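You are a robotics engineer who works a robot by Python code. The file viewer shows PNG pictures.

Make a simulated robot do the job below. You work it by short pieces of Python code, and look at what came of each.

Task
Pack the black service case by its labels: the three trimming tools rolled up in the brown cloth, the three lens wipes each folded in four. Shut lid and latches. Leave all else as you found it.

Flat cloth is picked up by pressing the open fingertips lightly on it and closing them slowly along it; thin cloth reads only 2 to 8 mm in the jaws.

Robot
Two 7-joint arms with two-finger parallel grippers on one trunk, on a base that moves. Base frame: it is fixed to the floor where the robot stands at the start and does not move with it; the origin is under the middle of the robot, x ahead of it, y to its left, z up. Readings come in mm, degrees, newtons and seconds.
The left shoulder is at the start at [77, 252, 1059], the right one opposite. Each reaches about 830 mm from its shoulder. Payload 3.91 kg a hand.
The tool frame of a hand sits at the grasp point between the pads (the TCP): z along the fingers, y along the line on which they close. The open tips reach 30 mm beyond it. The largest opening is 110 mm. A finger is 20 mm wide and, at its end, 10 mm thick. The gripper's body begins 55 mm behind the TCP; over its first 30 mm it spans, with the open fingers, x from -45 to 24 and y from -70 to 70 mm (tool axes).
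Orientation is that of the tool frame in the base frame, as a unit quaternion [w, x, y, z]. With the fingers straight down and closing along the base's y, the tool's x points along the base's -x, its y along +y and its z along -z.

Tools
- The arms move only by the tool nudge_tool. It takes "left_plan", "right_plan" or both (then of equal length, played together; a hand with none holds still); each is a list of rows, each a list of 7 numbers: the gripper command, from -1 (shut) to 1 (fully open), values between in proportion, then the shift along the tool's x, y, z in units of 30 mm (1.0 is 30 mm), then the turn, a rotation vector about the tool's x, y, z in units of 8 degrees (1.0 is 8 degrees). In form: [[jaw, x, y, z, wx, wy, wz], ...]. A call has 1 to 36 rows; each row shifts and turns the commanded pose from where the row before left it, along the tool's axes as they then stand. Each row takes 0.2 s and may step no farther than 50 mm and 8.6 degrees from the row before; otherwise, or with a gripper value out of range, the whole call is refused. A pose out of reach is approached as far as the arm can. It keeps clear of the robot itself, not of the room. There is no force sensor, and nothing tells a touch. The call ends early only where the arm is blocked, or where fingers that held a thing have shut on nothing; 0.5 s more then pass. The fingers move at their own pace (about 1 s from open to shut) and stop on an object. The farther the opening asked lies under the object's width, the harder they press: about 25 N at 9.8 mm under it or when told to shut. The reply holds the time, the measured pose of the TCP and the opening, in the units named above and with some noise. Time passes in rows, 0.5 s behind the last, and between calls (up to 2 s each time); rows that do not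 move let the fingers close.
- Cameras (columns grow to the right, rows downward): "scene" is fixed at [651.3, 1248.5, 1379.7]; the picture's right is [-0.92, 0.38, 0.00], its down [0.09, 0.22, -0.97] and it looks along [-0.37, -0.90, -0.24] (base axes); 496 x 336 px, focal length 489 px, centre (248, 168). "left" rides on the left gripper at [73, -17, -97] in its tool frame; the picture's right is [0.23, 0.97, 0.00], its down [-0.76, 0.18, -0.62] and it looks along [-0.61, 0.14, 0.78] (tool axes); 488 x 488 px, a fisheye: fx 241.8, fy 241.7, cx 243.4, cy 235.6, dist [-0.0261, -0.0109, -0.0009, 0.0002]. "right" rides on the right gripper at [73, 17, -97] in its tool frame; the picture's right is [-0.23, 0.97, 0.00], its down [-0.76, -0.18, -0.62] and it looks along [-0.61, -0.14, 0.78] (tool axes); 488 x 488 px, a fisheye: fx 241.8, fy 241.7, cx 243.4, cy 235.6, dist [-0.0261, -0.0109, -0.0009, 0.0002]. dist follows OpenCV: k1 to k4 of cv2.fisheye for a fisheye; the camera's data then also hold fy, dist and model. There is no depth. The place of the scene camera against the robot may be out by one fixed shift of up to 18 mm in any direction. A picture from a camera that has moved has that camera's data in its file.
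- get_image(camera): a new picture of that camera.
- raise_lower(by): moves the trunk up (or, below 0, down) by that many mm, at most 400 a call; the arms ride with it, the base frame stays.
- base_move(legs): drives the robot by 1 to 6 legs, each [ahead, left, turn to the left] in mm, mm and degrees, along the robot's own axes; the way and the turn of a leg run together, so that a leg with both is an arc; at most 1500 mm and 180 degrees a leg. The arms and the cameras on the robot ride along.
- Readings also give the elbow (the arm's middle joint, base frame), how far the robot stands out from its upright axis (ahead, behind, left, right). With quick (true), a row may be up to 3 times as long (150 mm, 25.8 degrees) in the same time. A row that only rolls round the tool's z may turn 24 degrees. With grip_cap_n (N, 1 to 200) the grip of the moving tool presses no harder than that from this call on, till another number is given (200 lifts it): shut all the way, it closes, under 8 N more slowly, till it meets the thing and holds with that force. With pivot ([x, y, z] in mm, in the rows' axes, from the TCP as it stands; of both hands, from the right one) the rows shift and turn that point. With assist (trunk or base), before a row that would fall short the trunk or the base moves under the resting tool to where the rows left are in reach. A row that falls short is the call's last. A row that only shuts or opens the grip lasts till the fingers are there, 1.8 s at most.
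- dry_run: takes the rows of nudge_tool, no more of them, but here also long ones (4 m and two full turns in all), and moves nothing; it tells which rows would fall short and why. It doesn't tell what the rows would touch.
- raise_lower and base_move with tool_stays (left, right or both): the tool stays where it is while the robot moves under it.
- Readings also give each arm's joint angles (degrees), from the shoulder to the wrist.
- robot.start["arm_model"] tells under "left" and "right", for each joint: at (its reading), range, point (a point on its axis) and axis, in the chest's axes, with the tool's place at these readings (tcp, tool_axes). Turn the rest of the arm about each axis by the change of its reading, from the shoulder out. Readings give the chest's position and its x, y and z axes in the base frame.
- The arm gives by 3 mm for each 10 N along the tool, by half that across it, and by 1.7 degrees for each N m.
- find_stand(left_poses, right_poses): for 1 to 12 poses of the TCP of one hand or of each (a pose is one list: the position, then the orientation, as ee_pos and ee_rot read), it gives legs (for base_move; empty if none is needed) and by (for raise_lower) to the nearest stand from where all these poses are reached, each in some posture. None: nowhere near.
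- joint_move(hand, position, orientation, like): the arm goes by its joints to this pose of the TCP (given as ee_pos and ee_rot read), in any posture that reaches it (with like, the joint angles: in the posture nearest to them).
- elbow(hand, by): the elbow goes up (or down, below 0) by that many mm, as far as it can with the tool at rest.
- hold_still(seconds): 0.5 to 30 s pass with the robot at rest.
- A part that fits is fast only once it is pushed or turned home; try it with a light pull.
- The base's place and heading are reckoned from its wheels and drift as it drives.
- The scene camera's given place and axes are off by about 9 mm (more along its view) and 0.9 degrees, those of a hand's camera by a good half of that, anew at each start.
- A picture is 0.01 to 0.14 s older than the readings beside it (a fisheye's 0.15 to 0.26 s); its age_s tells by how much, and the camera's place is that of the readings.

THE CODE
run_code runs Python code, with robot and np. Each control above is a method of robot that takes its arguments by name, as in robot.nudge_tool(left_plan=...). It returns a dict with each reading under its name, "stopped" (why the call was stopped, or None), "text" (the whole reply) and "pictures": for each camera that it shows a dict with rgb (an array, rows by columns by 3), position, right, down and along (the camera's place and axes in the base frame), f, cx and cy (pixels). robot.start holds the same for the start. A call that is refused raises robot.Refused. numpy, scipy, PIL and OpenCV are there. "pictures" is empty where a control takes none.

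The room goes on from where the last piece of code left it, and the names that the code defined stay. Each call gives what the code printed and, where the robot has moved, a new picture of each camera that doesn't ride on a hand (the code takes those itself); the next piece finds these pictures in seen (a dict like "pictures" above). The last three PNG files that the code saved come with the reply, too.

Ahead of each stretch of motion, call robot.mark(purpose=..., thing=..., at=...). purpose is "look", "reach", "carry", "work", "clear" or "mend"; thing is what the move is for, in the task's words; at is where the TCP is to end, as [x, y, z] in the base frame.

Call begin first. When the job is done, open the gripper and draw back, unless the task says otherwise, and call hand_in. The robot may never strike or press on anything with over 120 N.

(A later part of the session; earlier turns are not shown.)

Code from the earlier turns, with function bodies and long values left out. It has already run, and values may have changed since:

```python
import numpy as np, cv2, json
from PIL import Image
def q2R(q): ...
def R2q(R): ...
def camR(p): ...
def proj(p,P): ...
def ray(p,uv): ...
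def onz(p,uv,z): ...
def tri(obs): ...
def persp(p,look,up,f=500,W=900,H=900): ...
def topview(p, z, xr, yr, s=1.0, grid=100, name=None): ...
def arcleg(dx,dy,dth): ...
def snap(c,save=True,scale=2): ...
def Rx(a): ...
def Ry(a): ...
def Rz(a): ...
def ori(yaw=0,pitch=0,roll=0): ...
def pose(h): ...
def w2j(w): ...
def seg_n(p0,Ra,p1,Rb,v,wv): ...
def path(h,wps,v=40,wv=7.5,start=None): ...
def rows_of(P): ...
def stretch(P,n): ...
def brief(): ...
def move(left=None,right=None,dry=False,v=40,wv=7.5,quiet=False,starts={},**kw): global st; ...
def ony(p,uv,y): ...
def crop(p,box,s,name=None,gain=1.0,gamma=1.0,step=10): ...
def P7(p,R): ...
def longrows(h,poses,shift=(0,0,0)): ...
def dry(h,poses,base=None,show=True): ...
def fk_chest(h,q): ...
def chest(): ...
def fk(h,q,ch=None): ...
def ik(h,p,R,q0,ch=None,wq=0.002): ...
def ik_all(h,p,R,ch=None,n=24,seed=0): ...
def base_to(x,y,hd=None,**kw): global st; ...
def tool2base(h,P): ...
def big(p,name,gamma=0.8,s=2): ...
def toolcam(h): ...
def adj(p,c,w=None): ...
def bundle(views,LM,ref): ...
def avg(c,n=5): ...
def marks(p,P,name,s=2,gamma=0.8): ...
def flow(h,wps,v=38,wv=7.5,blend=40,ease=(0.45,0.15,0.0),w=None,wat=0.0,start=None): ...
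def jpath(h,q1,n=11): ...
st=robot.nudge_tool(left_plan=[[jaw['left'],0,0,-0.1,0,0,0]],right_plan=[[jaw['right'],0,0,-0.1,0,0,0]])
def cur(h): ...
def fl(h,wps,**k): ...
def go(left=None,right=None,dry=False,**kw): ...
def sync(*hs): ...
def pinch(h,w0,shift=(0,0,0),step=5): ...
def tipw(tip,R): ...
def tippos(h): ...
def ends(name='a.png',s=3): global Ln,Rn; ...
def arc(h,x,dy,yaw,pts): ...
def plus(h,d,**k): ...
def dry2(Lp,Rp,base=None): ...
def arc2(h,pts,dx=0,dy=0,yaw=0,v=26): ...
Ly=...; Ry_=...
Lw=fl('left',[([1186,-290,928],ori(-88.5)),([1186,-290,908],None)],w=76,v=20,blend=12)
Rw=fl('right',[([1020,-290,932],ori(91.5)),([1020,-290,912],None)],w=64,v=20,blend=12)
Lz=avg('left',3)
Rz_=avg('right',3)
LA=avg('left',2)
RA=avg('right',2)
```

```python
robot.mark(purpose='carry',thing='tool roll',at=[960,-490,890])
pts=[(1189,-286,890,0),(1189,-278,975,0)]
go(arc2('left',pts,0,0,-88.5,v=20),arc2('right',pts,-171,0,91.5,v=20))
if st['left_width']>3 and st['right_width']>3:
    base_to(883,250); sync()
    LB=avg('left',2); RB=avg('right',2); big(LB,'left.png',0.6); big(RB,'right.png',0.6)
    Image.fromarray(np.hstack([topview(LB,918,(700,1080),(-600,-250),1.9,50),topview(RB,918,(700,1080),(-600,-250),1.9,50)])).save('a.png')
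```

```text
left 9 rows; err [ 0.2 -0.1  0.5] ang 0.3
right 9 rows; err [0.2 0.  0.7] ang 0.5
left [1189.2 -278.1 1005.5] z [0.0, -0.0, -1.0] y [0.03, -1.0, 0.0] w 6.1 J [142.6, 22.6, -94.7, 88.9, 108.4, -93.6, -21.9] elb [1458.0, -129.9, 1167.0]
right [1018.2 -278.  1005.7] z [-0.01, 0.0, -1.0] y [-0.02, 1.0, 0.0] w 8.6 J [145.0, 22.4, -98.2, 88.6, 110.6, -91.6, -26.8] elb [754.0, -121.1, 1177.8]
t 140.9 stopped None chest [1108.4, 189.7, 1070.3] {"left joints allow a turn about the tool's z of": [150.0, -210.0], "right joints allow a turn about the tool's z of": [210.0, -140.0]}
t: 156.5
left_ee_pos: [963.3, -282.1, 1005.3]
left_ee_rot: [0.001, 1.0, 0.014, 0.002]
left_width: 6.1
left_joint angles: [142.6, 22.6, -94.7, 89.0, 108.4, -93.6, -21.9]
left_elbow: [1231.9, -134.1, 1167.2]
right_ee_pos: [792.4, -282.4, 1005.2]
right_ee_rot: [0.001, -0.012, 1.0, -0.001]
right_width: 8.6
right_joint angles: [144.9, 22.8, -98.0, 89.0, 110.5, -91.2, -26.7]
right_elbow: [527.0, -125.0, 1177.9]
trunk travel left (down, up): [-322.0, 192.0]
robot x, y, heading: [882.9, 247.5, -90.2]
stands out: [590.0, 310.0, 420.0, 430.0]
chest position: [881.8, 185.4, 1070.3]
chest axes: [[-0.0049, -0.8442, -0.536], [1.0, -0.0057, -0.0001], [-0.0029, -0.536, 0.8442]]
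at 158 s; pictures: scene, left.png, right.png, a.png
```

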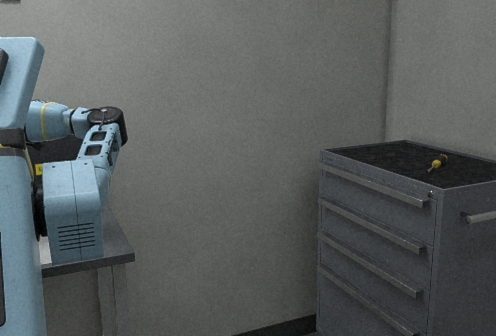

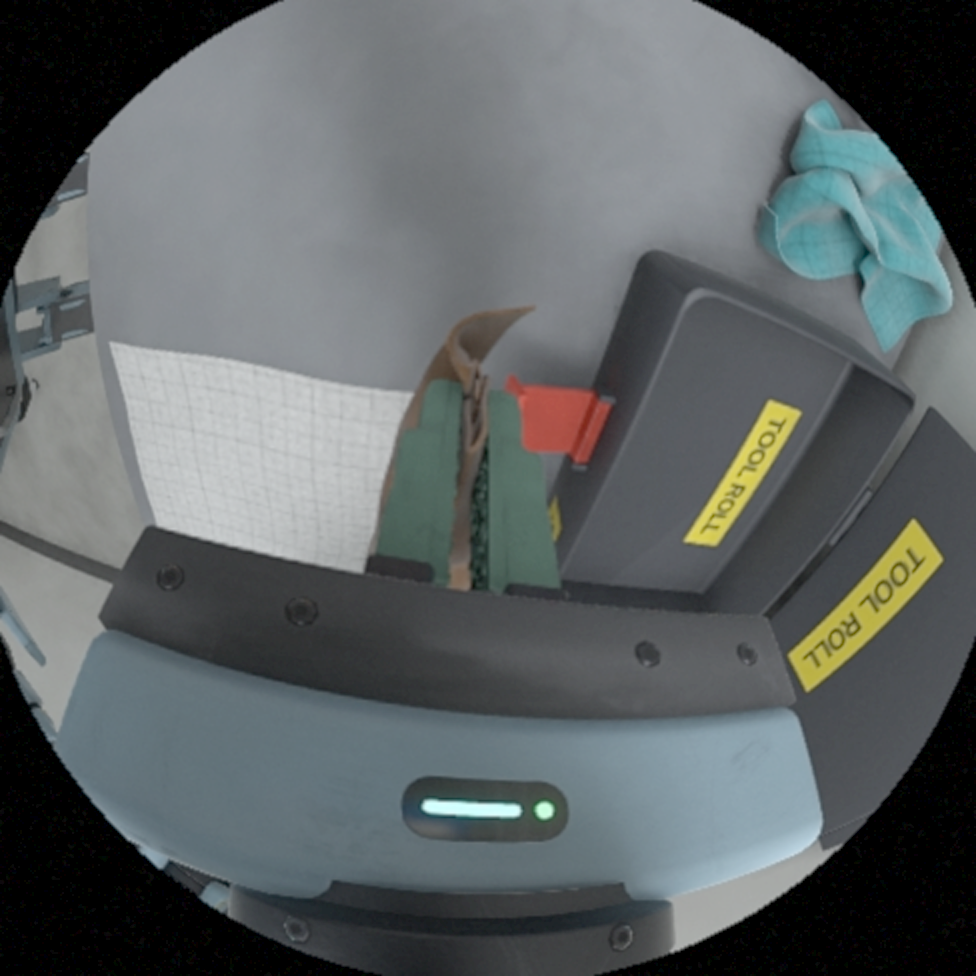

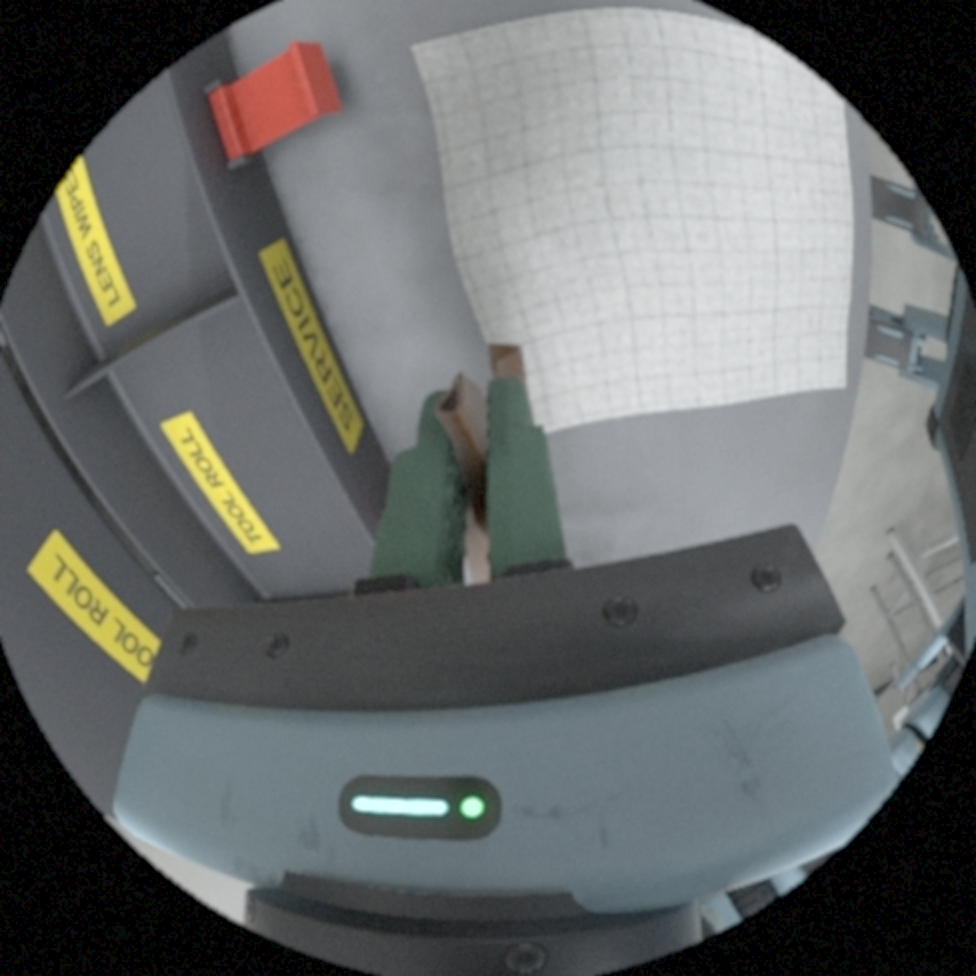

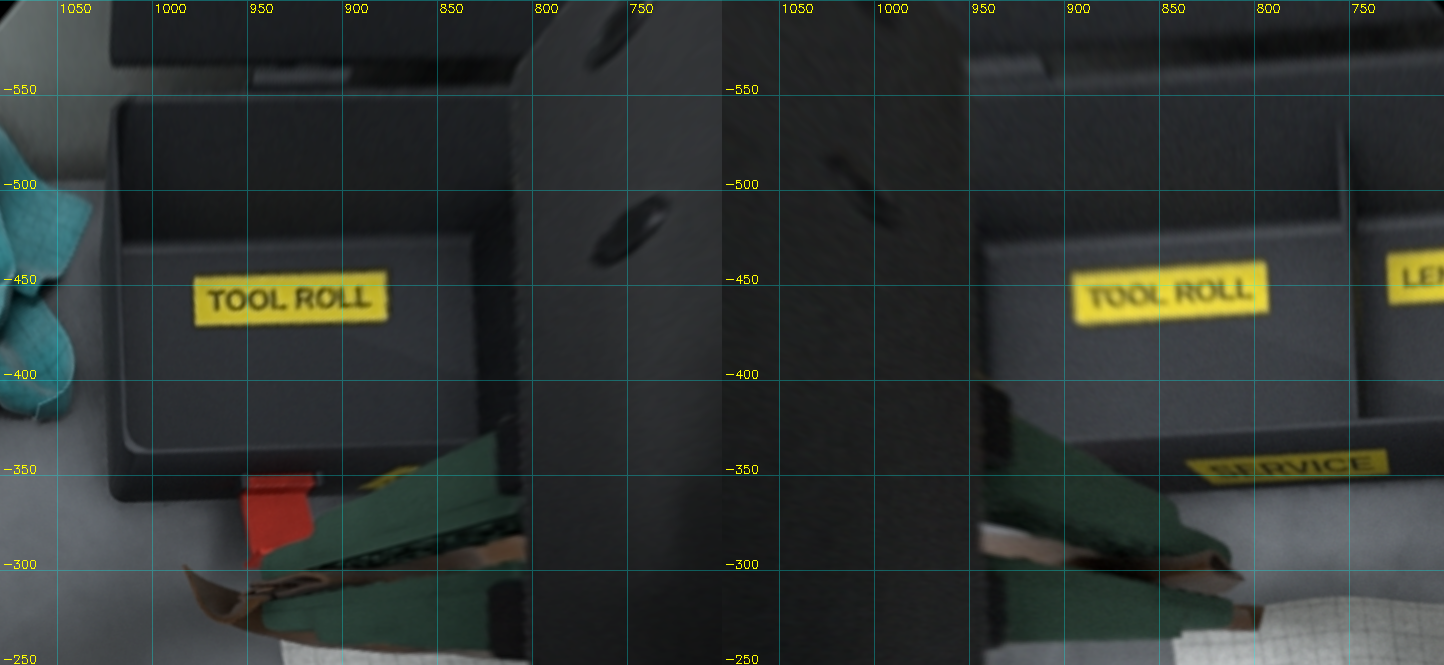

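```python
def hand_pts(p,R,w=10):
    P=[]
    for z in np.linspace(-55,30,12):
        for s in(-1,1):
            for x in(-10,10): P.append([x,s*(w/2+(10 if z>15 else 17)),z])
    for z in np.linspace(-130,-55,8):
        for x in np.linspace(-45,24,4):
            for y in np.linspace(-56,56,9): P.append([x,y,z])
    for x in (50,73,98):
        for y in (-42,0,42):
            for z in (-120,-97,-80): P.append([x,y,z])
    return p+np.array(P,float)@R.T
def rim_clear(W,yr,zr=919):
    out=[]
    for w in W:
        P=hand_pts(w['p'],w['R']); out.append(np.min(np.hypot(P[:,1]-yr,np.maximum(P[:,2]-zr,0))))
    return np.array(out)
pts=[(964,-345,958,-4),(964,-410,946,-14),(965,-472,908,-29),(965,-505,869,-38)]
Lw=arc2('left',pts,0,0,-88,v=20); Rw=arc2('right',pts,-171,-6,92,v=20)
print(rim_clear(Lw,-362),rim_clear(Rw,-373))
r=go(Lw,Rw,dry=True)
```

```text
[68.6 53.4 42.6 38.7 30.  33.  42.  51.8 52.6 38.5 32.8 29.  26.4 25.1
 25.1] [75.9 59.2 45.6 38.9 31.3 29.  37.9 45.9 53.4 36.6 27.7 24.2 21.7 20.7
 20.7]
15 rows; every row is in reach
at 160 s; pictures: scene
```

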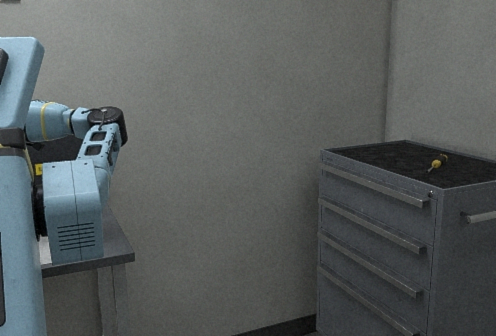

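```python
go(Lw,Rw); LC=avg('left',2); RC=avg('right',2); big(LC,'left.png',0.55); big(RC,'right.png',0.55)
```

```text
left 15 rows; err [-0.6  0.7  0.5] ang 0.4
right 15 rows; err [-0.1  0.3  0.3] ang 0.2
left [ 964.4 -485.8  893.1] z [-0.0, -0.61, -0.79] y [0.03, -0.79, 0.61] w 5.6 J [130.0, 14.4, -106.6, 68.6, 68.0, -58.8, -23.1] elb [1187.0, -161.1, 1094.0]
right [ 793.9 -492.2  892.9] z [0.0, -0.62, -0.79] y [-0.04, 0.79, -0.62] w 9.0 J [131.1, 12.8, -109.4, 66.0, 70.6, -56.3, -28.2] elb [582.0, -158.1, 1100.0]
t 164.6 stopped None chest [881.7, 185.5, 1069.9] {"left joints allow a turn about the tool's z of": [150.0, -250.0], "right joints allow a turn about the tool's z of": [210.0, -140.0]}
at 166 s; pictures: scene, left.png, right.png
```

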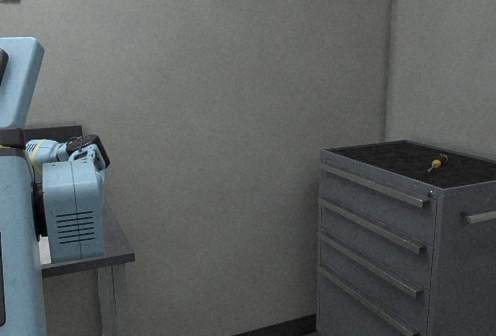

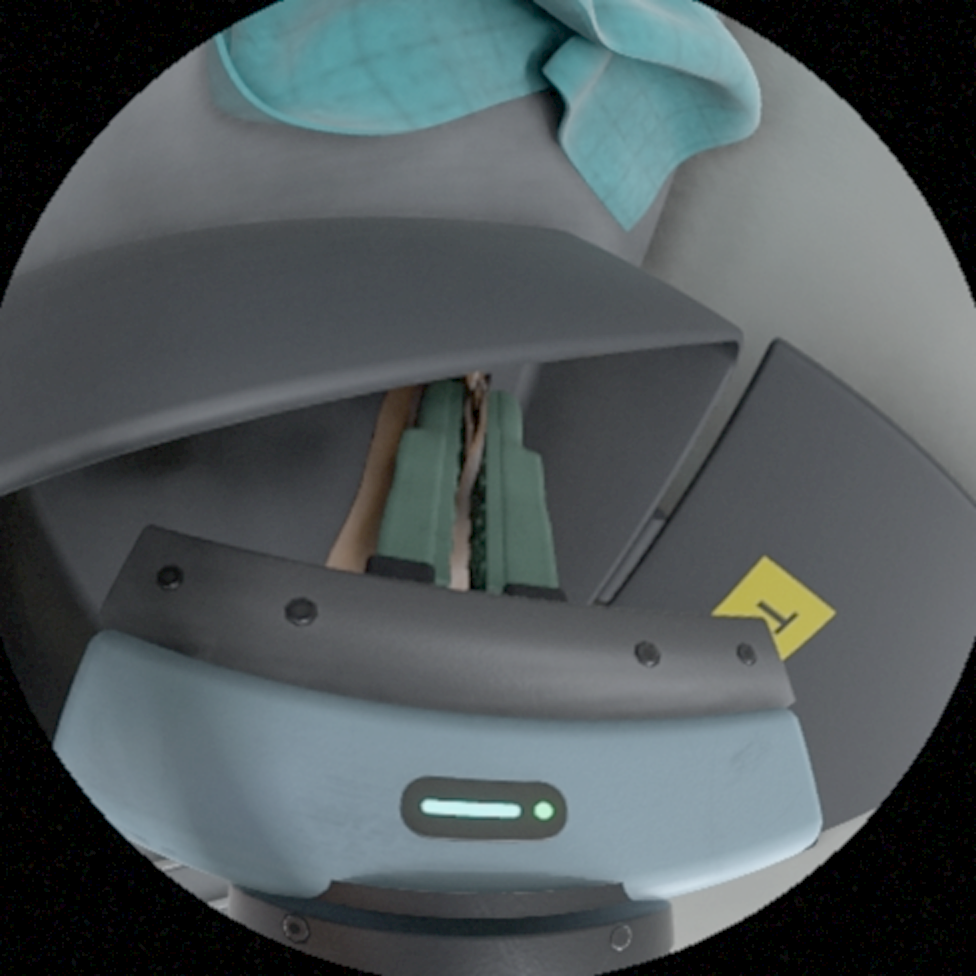

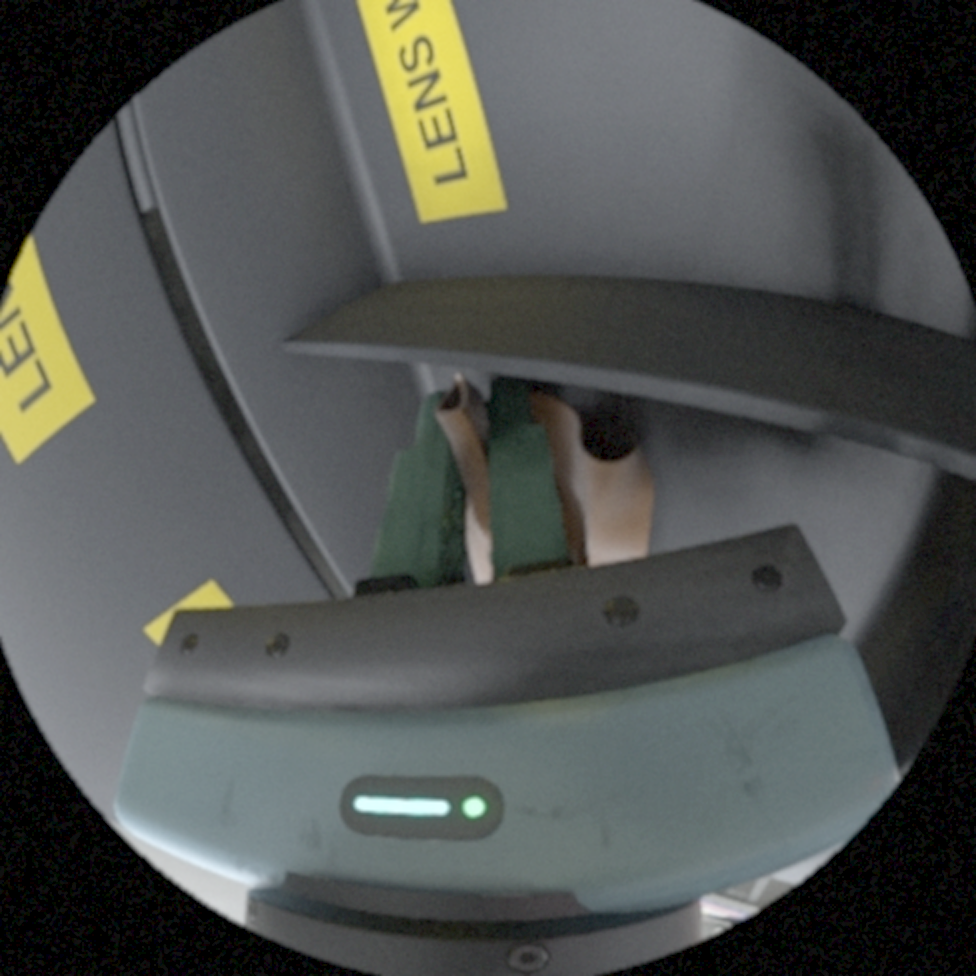

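```python
robot.mark(purpose='clear',thing='tool roll',at=[965,-400,1010])
go([plus('left',(0,0,3),w=18,n=2)],[plus('right',(0,0,3),w=20,n=2)],quiet=True)
pl,Rl=cur('left'); pr,Rr=cur('right')
Lw=fl('left',[(pl+[0,48,46],None),([950,-395,1015],Rx(-25)@ori(-88))],v=18,blend=15,w=40,wat=0.6)
Rw=fl('right',[(pr+[0,48,46],None),([770,-400,1015],Rx(-25)@ori(92))],v=18,blend=15,w=40,wat=0.6)
print(rim_clear(Lw,-362),rim_clear(Rw,-373))
r=go(Lw,Rw,dry=True)
if 'every row' in r['text'] and rim_clear(Rw,-373).min()>10:
    go(Lw,Rw); LD=avg('left',3); RD=avg('right',3); big(LD,'left.png',0.6); big(RD,'right.png',0.6)
    Image.fromarray(np.hstack([topview(LD,865,(730,1040),(-590,-390),2.3,50),topview(RD,865,(730,1040),(-590,-390),2.3,50)])).save('a.png')
```

```text
left 2 rows; err [ 0.   0.7 -0. ] ang 0.5
right 2 rows; err [-0.2 -0.1  0.6] ang 0.2
[24.4 22.4 23.2 36.9 55.1 55.6 59.6 65.5 68.7 70.  70. ] [20.  18.3 18.9 30.9 47.9 51.  52.2 57.9 62.8 66.2 67.4 67.4]
12 rows; every row is in reach
left 12 rows; err [-0.1  0.1  0.3] ang 0.2
right 12 rows; err [-0.4  0.3  0.6] ang 0.3
left [ 949.9 -394.9 1015.3] z [0.0, -0.42, -0.91] y [0.03, -0.91, 0.42] w 39.7 J [143.4, 17.5, -99.3, 79.4, 88.0, -79.1, -25.4] elb [1204.1, -139.9, 1171.1]
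right [ 769.6 -399.7 1015.6] z [0.0, -0.43, -0.9] y [-0.04, 0.9, -0.43] w 39.8 J [145.6, 22.3, -102.9, 81.5, 90.3, -75.9, -33.0] elb [528.9, -124.9, 1177.8]
t 169.8 stopped None chest [881.8, 185.2, 1069.6] {"left joints allow a turn about the tool's z of": [140.0, -200.0], "right joints allow a turn about the tool's z of": [200.0, -130.0]}
at 170 s; pictures: scene, left.png, right.png, a.png
```

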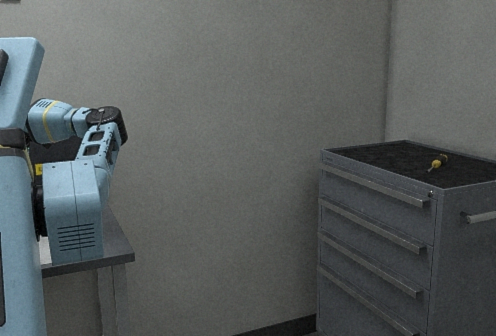

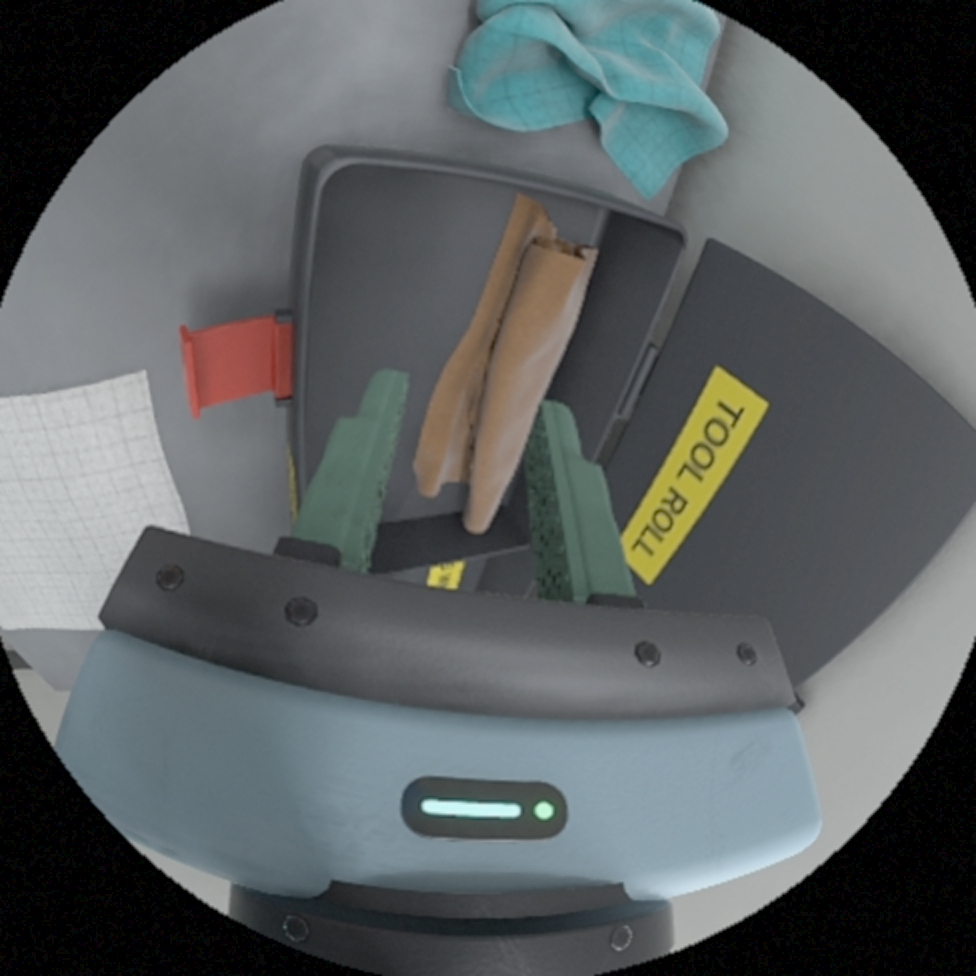

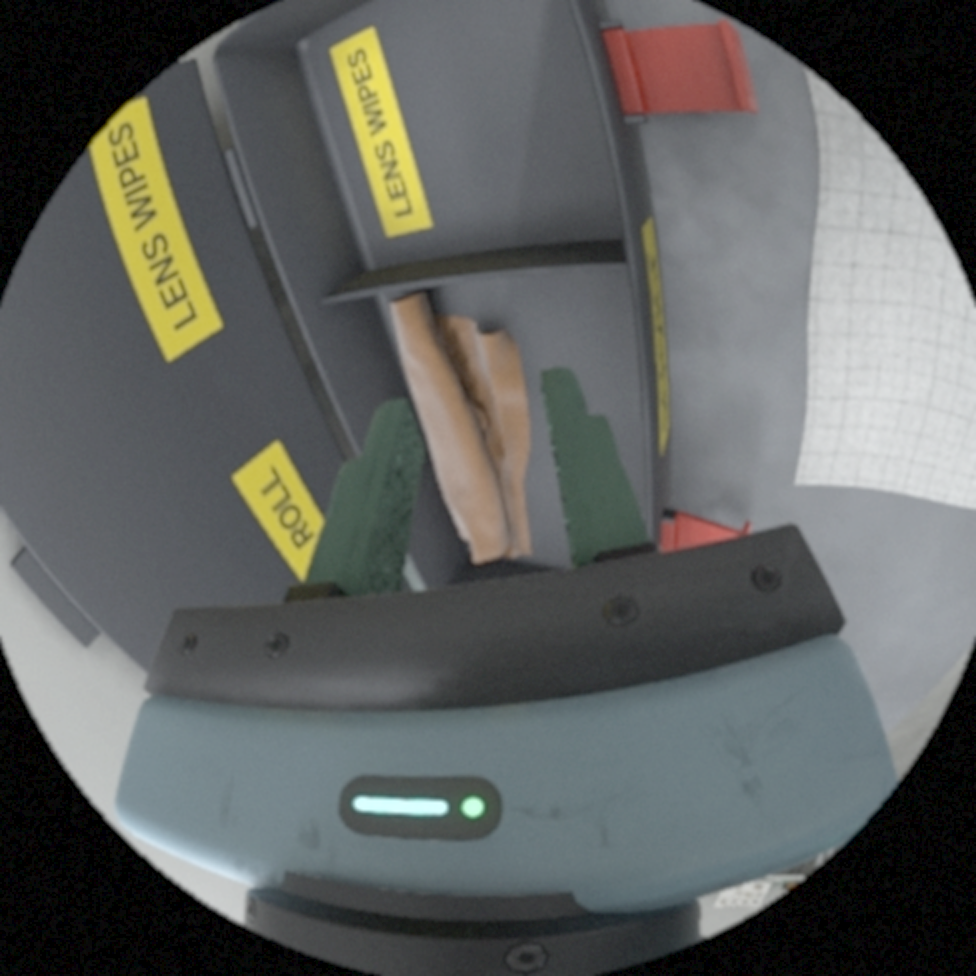

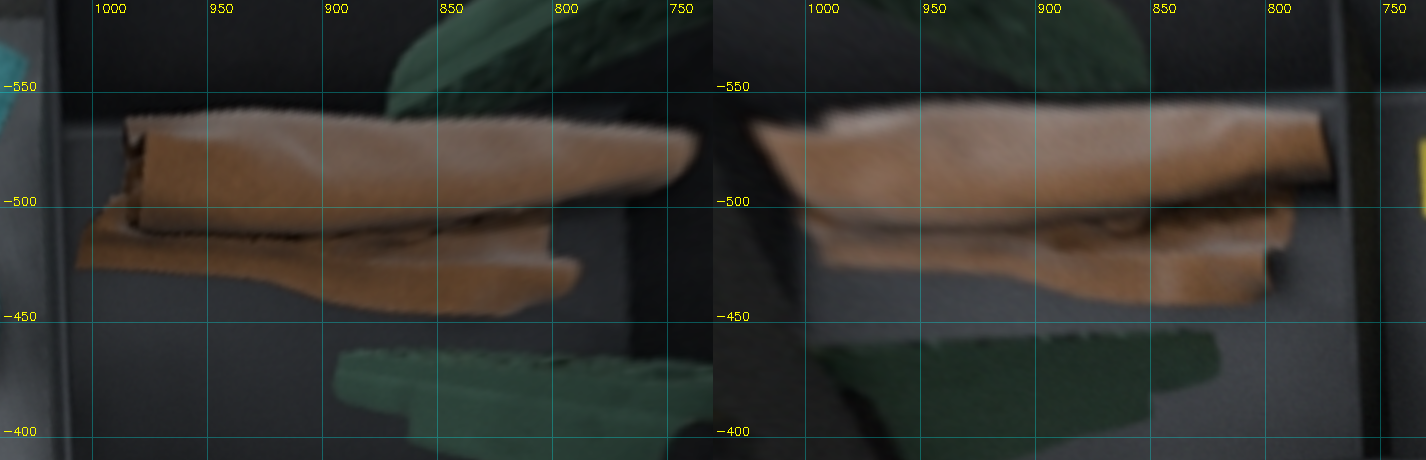

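```python
LD=avg('left',8); RD=avg('right',8)
crop(LD,(195,90,310,280),6,'a.png',gamma=0.65); crop(RD,(180,135,290,295),7,'b.png',gamma=0.65)
print('tube R end top',tri([(LD,(237,264)),(RD,(205,150))]))
print('tube L end near-top',tri([(LD,(266,124)),(RD,(243,282))]))
print('flap L corner',tri([(LD,(259,98)),(RD,(265,277))]))
print('flap R loop',tri([(LD,(214,247)),(RD,(254,167))]))
```

```text
tube R end top (array([ 768.6, -506.4,  885.9]), [1.1, 1.1])
tube L end near-top (array([ 980.2, -490.8,  888.3]), [10.5, 10.5])
flap L corner (array([1004.4, -480.5,  855.5]), [0.1, 0.1])
flap R loop (array([ 798.2, -463. ,  870.9]), [3.6, 3.6])
at 170 s; pictures: a.png, b.png
```

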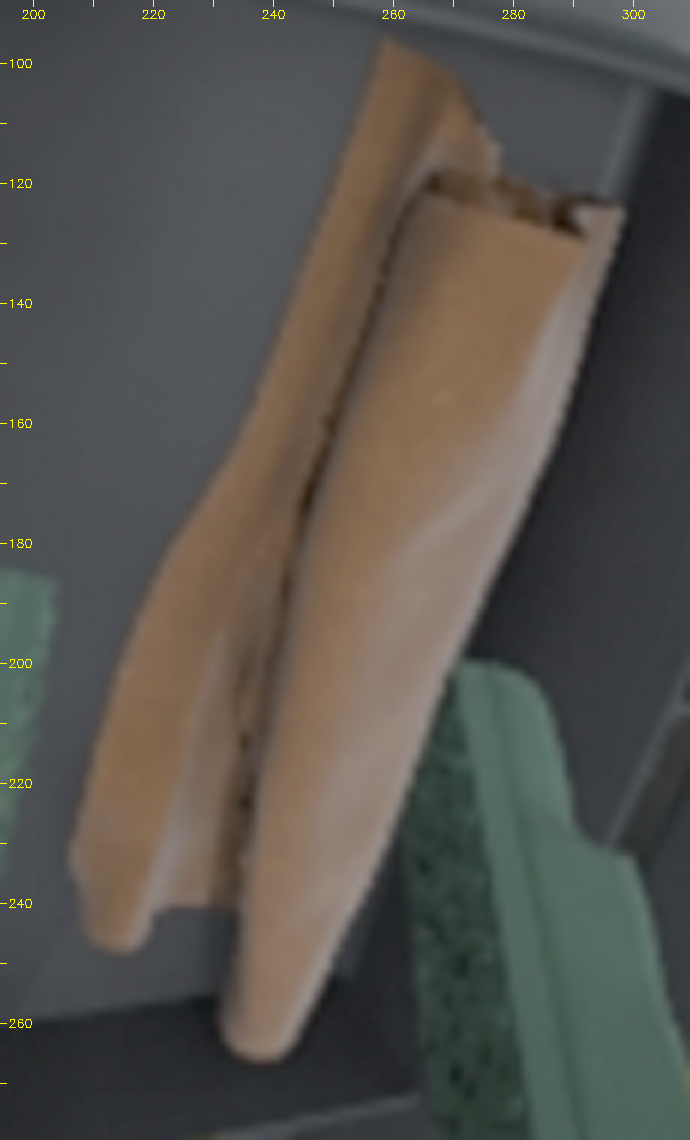

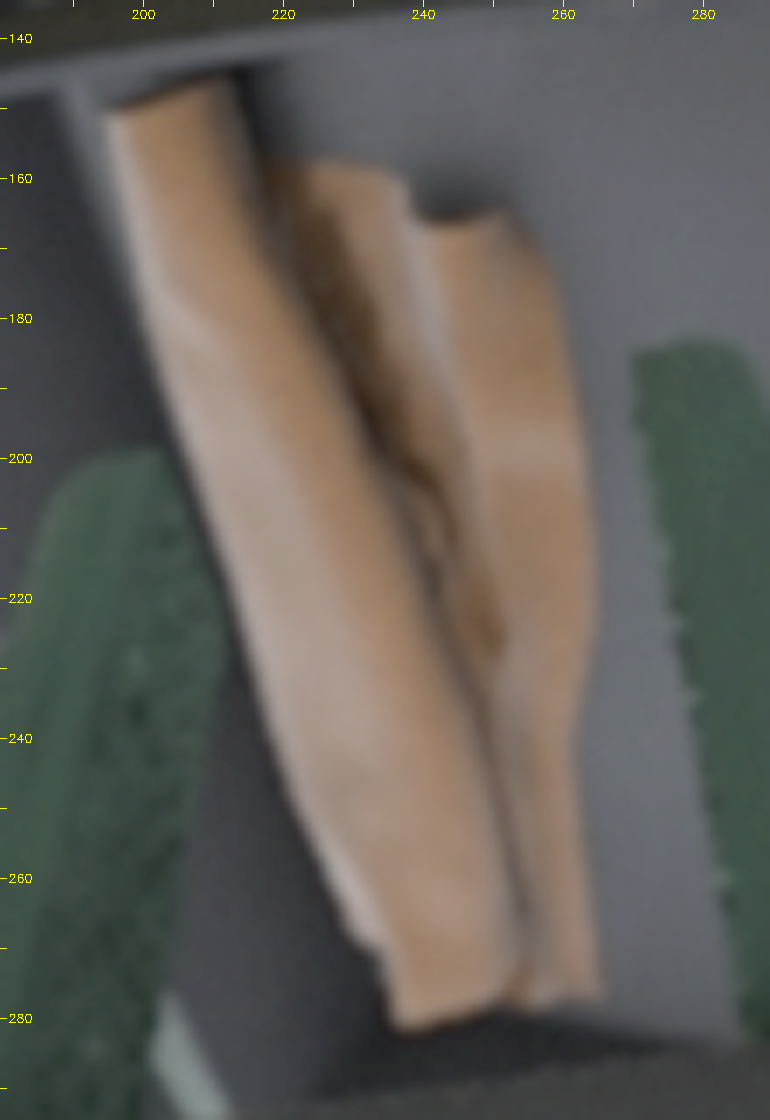

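```python
for base in [(883,170),(860,165)]:
    dry2([tipw([875,-470,975],ori(2,15)),tipw([875,-526,900],ori(2,14)),tipw([875,-522,878],ori(2,14)),tipw([875,-465,874],ori(2,8))],[([690,-440,1000],Rx(-20)@ori(92,15))]*4,base)
for tip,R in [([875,-526,880],ori(2,14)),([875,-465,872],ori(2,8))]:
    p,_=tipw(tip,R); P=hand_pts(p,R,90); print('lid clear',np.min(P[:,1]-(-562-np.maximum(P[:,2]-922,0)*0.24)),'rim',rim_clear([dict(p=p,R=R)],-368))
```

```text
(883, 170) every row is in reach
(860, 165) every row is in reach
lid clear 23.286542780021023 rim [56.2]
lid clear 72.03775642851576 rim [50.2]
at 170 s; pictures: scene
```

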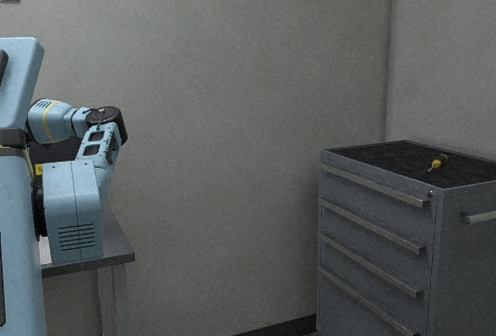

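```python
robot.mark(purpose='reach',thing='tool roll, top of the tube',at=[875,-515,908])
base_to(883,170); sync()
Lw=fl('left',[tipw([885,-490,975],ori(-15,14)),tipw([875,-524,945],ori(2,14)),tipw([875,-526,905],ori(2,14))],w=90,wv=8.4,blend=20)
Rw=fl('right',[([695,-455,1000],Rx(-20)@ori(92,15))])
r=go(Lw,Rw,dry=True)
if 'every row' in r['text']:
    go(Lw,Rw); LE=avg('left',4); RE=avg('right',4); big(LE,'left.png',0.6); big(RE,'right.png',0.6)
    topview(LE,875,(730,1040),(-590,-390),3,50,'a.png')
```

```text
t: 171.2
left_ee_pos: [949.4, -472.2, 1014.8]
left_ee_rot: [0.217, 0.976, 0.016, -0.003]
left_width: 39.7
left_joint angles: [143.4, 17.5, -99.3, 79.4, 88.0, -79.1, -25.4]
left_elbow: [1202.9, -216.1, 1171.1]
right_ee_pos: [769.6, -476.6, 1014.9]
right_ee_rot: [-0.003, -0.018, 0.976, -0.218]
right_width: 39.8
right_joint angles: [145.6, 22.3, -102.9, 81.5, 90.2, -75.9, -32.9]
right_elbow: [529.2, -201.9, 1178.3]
trunk travel left (down, up): [-322.0, 193.0]
robot x, y, heading: [881.8, 165.2, -90.3]
stands out: [690.0, 310.0, 400.0, 430.0]
chest position: [881.2, 108.0, 1069.8]
chest axes: [[-0.0049, -0.8436, -0.5369], [1.0, -0.0058, 0.0], [-0.0031, -0.5369, 0.8436]]
15 rows; every row is in reach
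left 15 rows; err [0.2 0.1 0.9] ang 0.3
right 15 rows; err [ 0.1 -0.2  0. ] ang 0.2
left [ 874.9 -518.6  935. ] z [0.0, -0.24, -0.97] y [1.0, 0.04, -0.0] w 89.9 J [132.1, -5.4, -100.4, 39.9, 94.7, -80.5, 47.7] elb [1070.2, -234.1, 1110.0]
right [ 695.1 -455.2 1000. ] z [0.26, -0.32, -0.91] y [-0.03, 0.94, -0.34] w 39.8 J [139.8, 39.9, -96.5, 88.6, 99.3, -70.8, -46.1] elb [437.1, -169.1, 1139.0]
t 174.4 stopped None chest [881.4, 108.5, 1070.9] {"left joints allow a turn about the tool's z of": [220.0, -120.0], "right joints allow a turn about the tool's z of": [220.0, -120.0]}
at 174 s; pictures: scene, left.png, right.png, a.png
```

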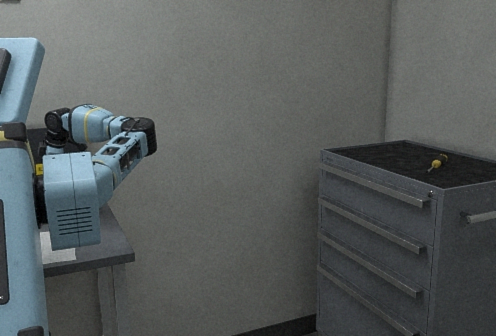

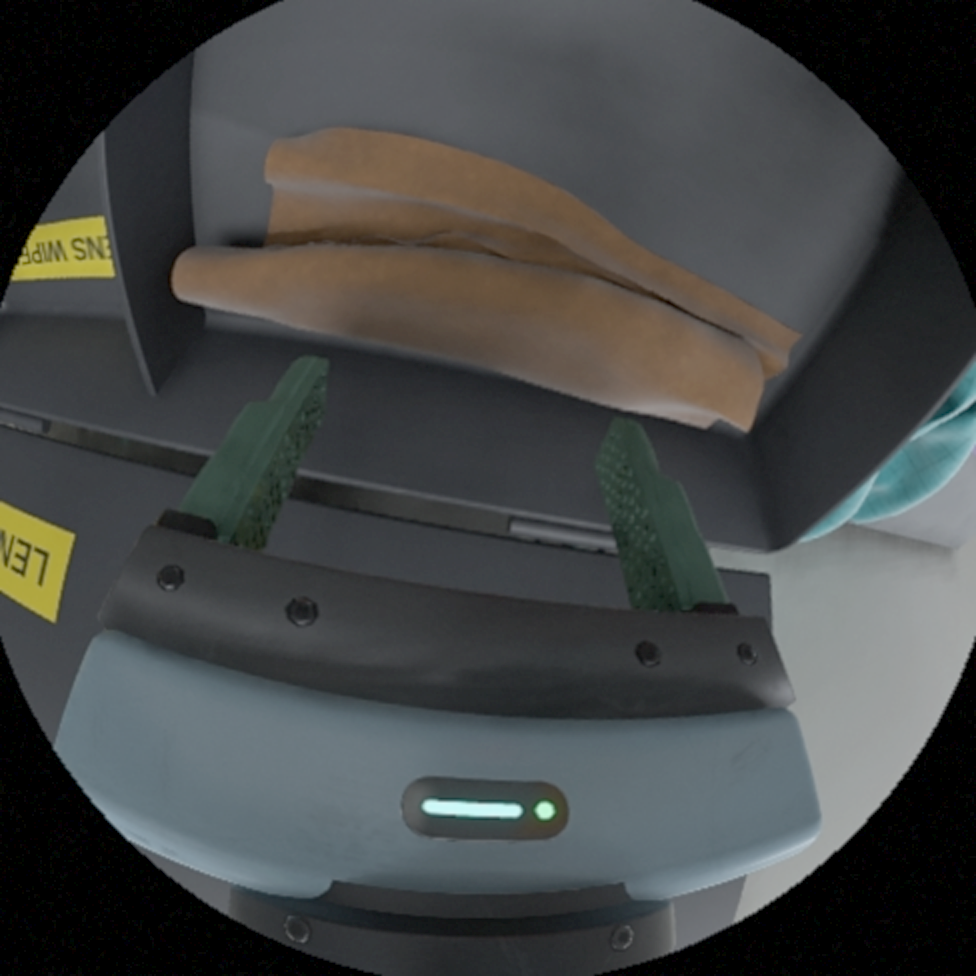

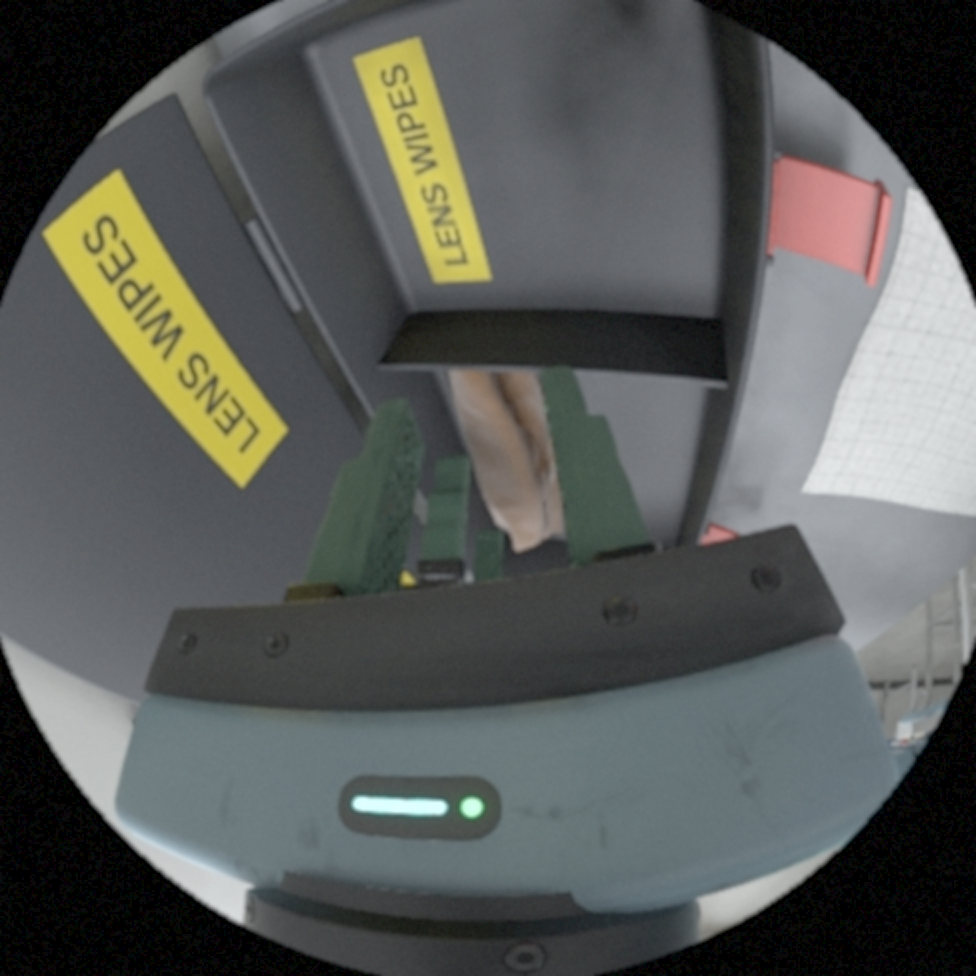

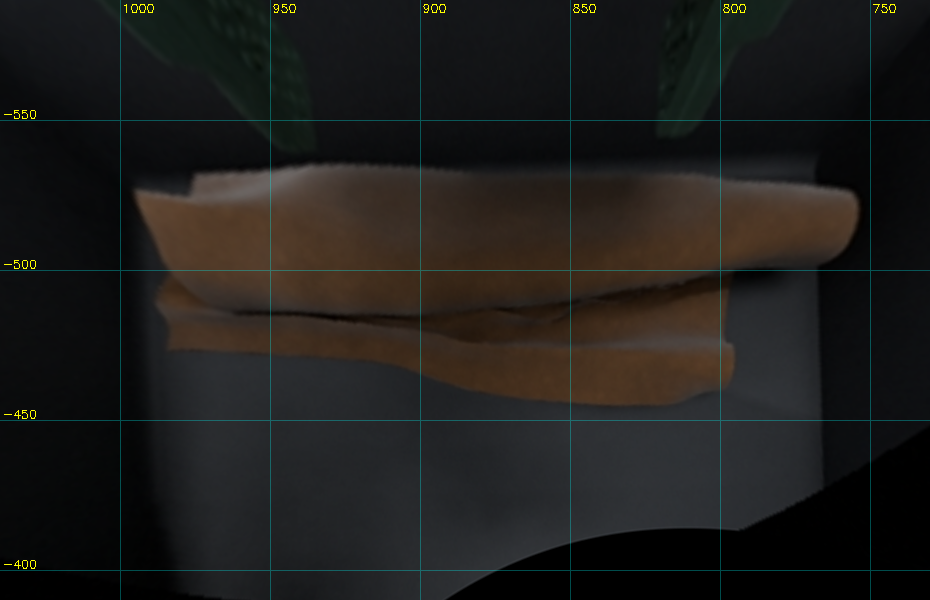

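```python
robot.mark(purpose='work',thing='tool roll, roll it onto its last flap',at=[873,-470,902])
go(fl('left',[tipw([873,-524,890],ori(2,12)),tipw([873,-521,877],ori(2,12))],v=10,blend=5))
print(tippos('left'))
LF=avg('left',3); RF=avg('right',3); big(LF,'left.png',0.6); crop(RF,(200,170,330,300),6,'b.png',gamma=0.6)
```

```text
left 6 rows; err [-0.1  0.5  0.6] ang 0.3
left [ 872.7 -514.3  906.9] z [0.01, -0.21, -0.98] y [1.0, 0.03, 0.0] w 89.9 J [129.3, -6.1, -100.3, 39.1, 93.9, -80.1, 47.6] elb [1066.9, -236.2, 1093.9]
right [ 695.  -455.2 1000.2] z [0.26, -0.32, -0.91] y [-0.03, 0.94, -0.34] w 39.8 J [139.8, 39.9, -96.5, 88.6, 99.3, -70.8, -46.1] elb [437.1, -169.1, 1139.0]
t 175.7 stopped None chest [881.4, 108.6, 1070.9] {"left joints allow a turn about the tool's z of": [220.0, -120.0]}
[ 872.9 -520.7  877.6]
at 176 s; pictures: scene, left.png, b.png
```

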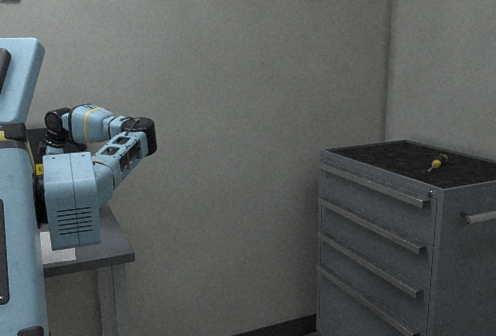

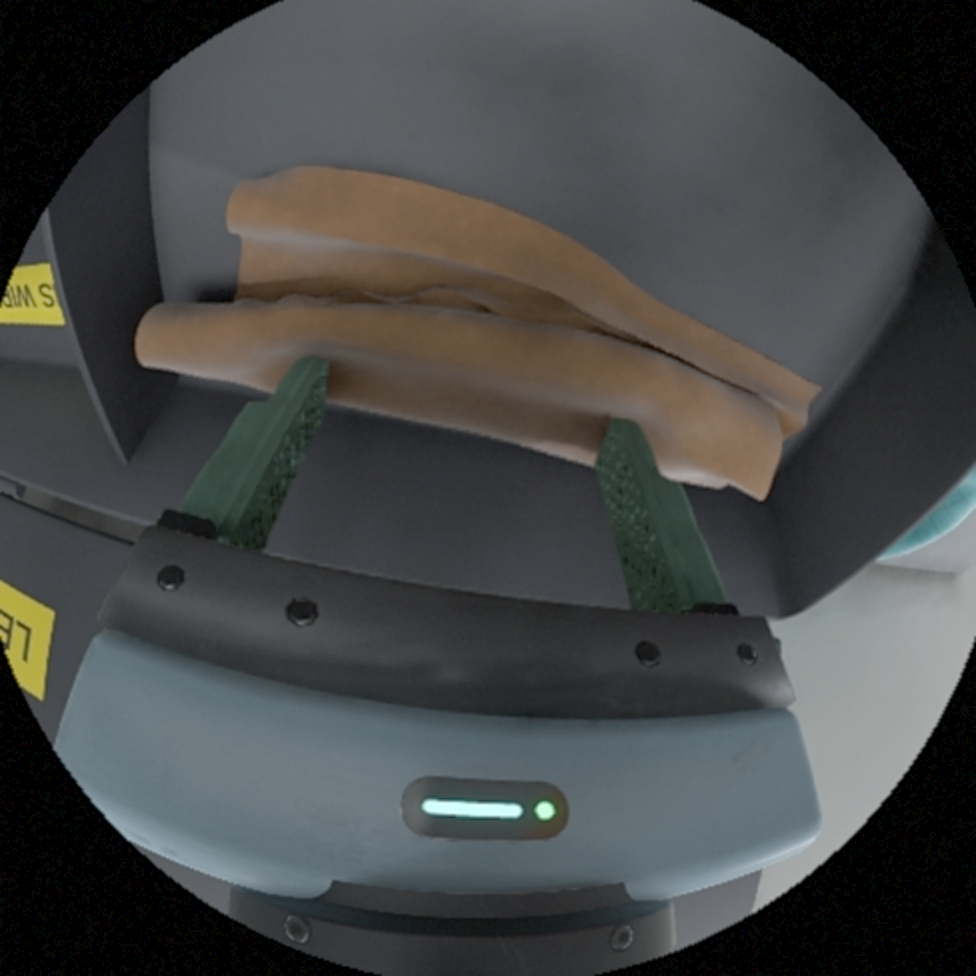

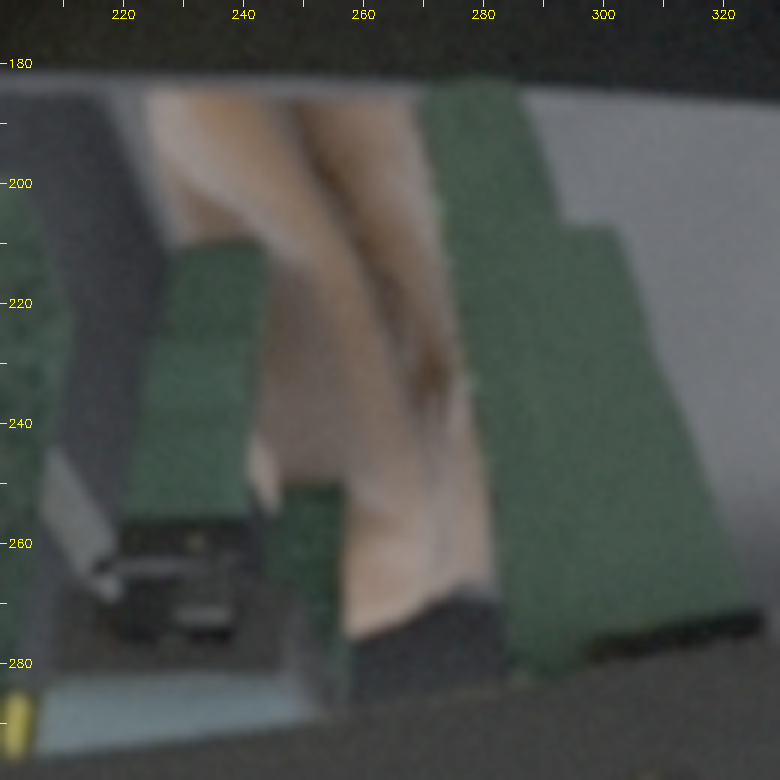

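```python
go(fl('left',[tipw([873,-518,869],ori(2,11)),tipw([873,-498,869],ori(2,10))],v=7,blend=4))
print(tippos('left'))
LG=avg('left',3); RG=avg('right',3); big(LG,'left.png',0.6); crop(RG,(200,170,330,300),6,'b.png',gamma=0.6); topview(LG,868,(730,1040),(-590,-390),3,50,'a.png')
```

```text
left 7 rows; err [ 0.6 -0.   2.4] ang 0.3
left [ 873.4 -492.8  900.9] z [0.01, -0.18, -0.98] y [1.0, 0.03, 0.0] w 89.8 J [129.4, -2.4, -99.7, 47.9, 93.8, -81.1, 52.5] elb [1087.8, -239.0, 1096.1]
right [ 695.1 -455.  1000.3] z [0.26, -0.32, -0.91] y [-0.03, 0.94, -0.34] w 39.8 J [139.8, 39.9, -96.5, 88.6, 99.3, -70.8, -46.1] elb [437.1, -169.1, 1139.0]
t 177.4 stopped None chest [881.5, 108.8, 1070.9] {"left joints allow a turn about the tool's z of": [220.0, -120.0]}
[ 873.7 -498.1  871.4]
at 178 s; pictures: scene, left.png, b.png, a.png
```

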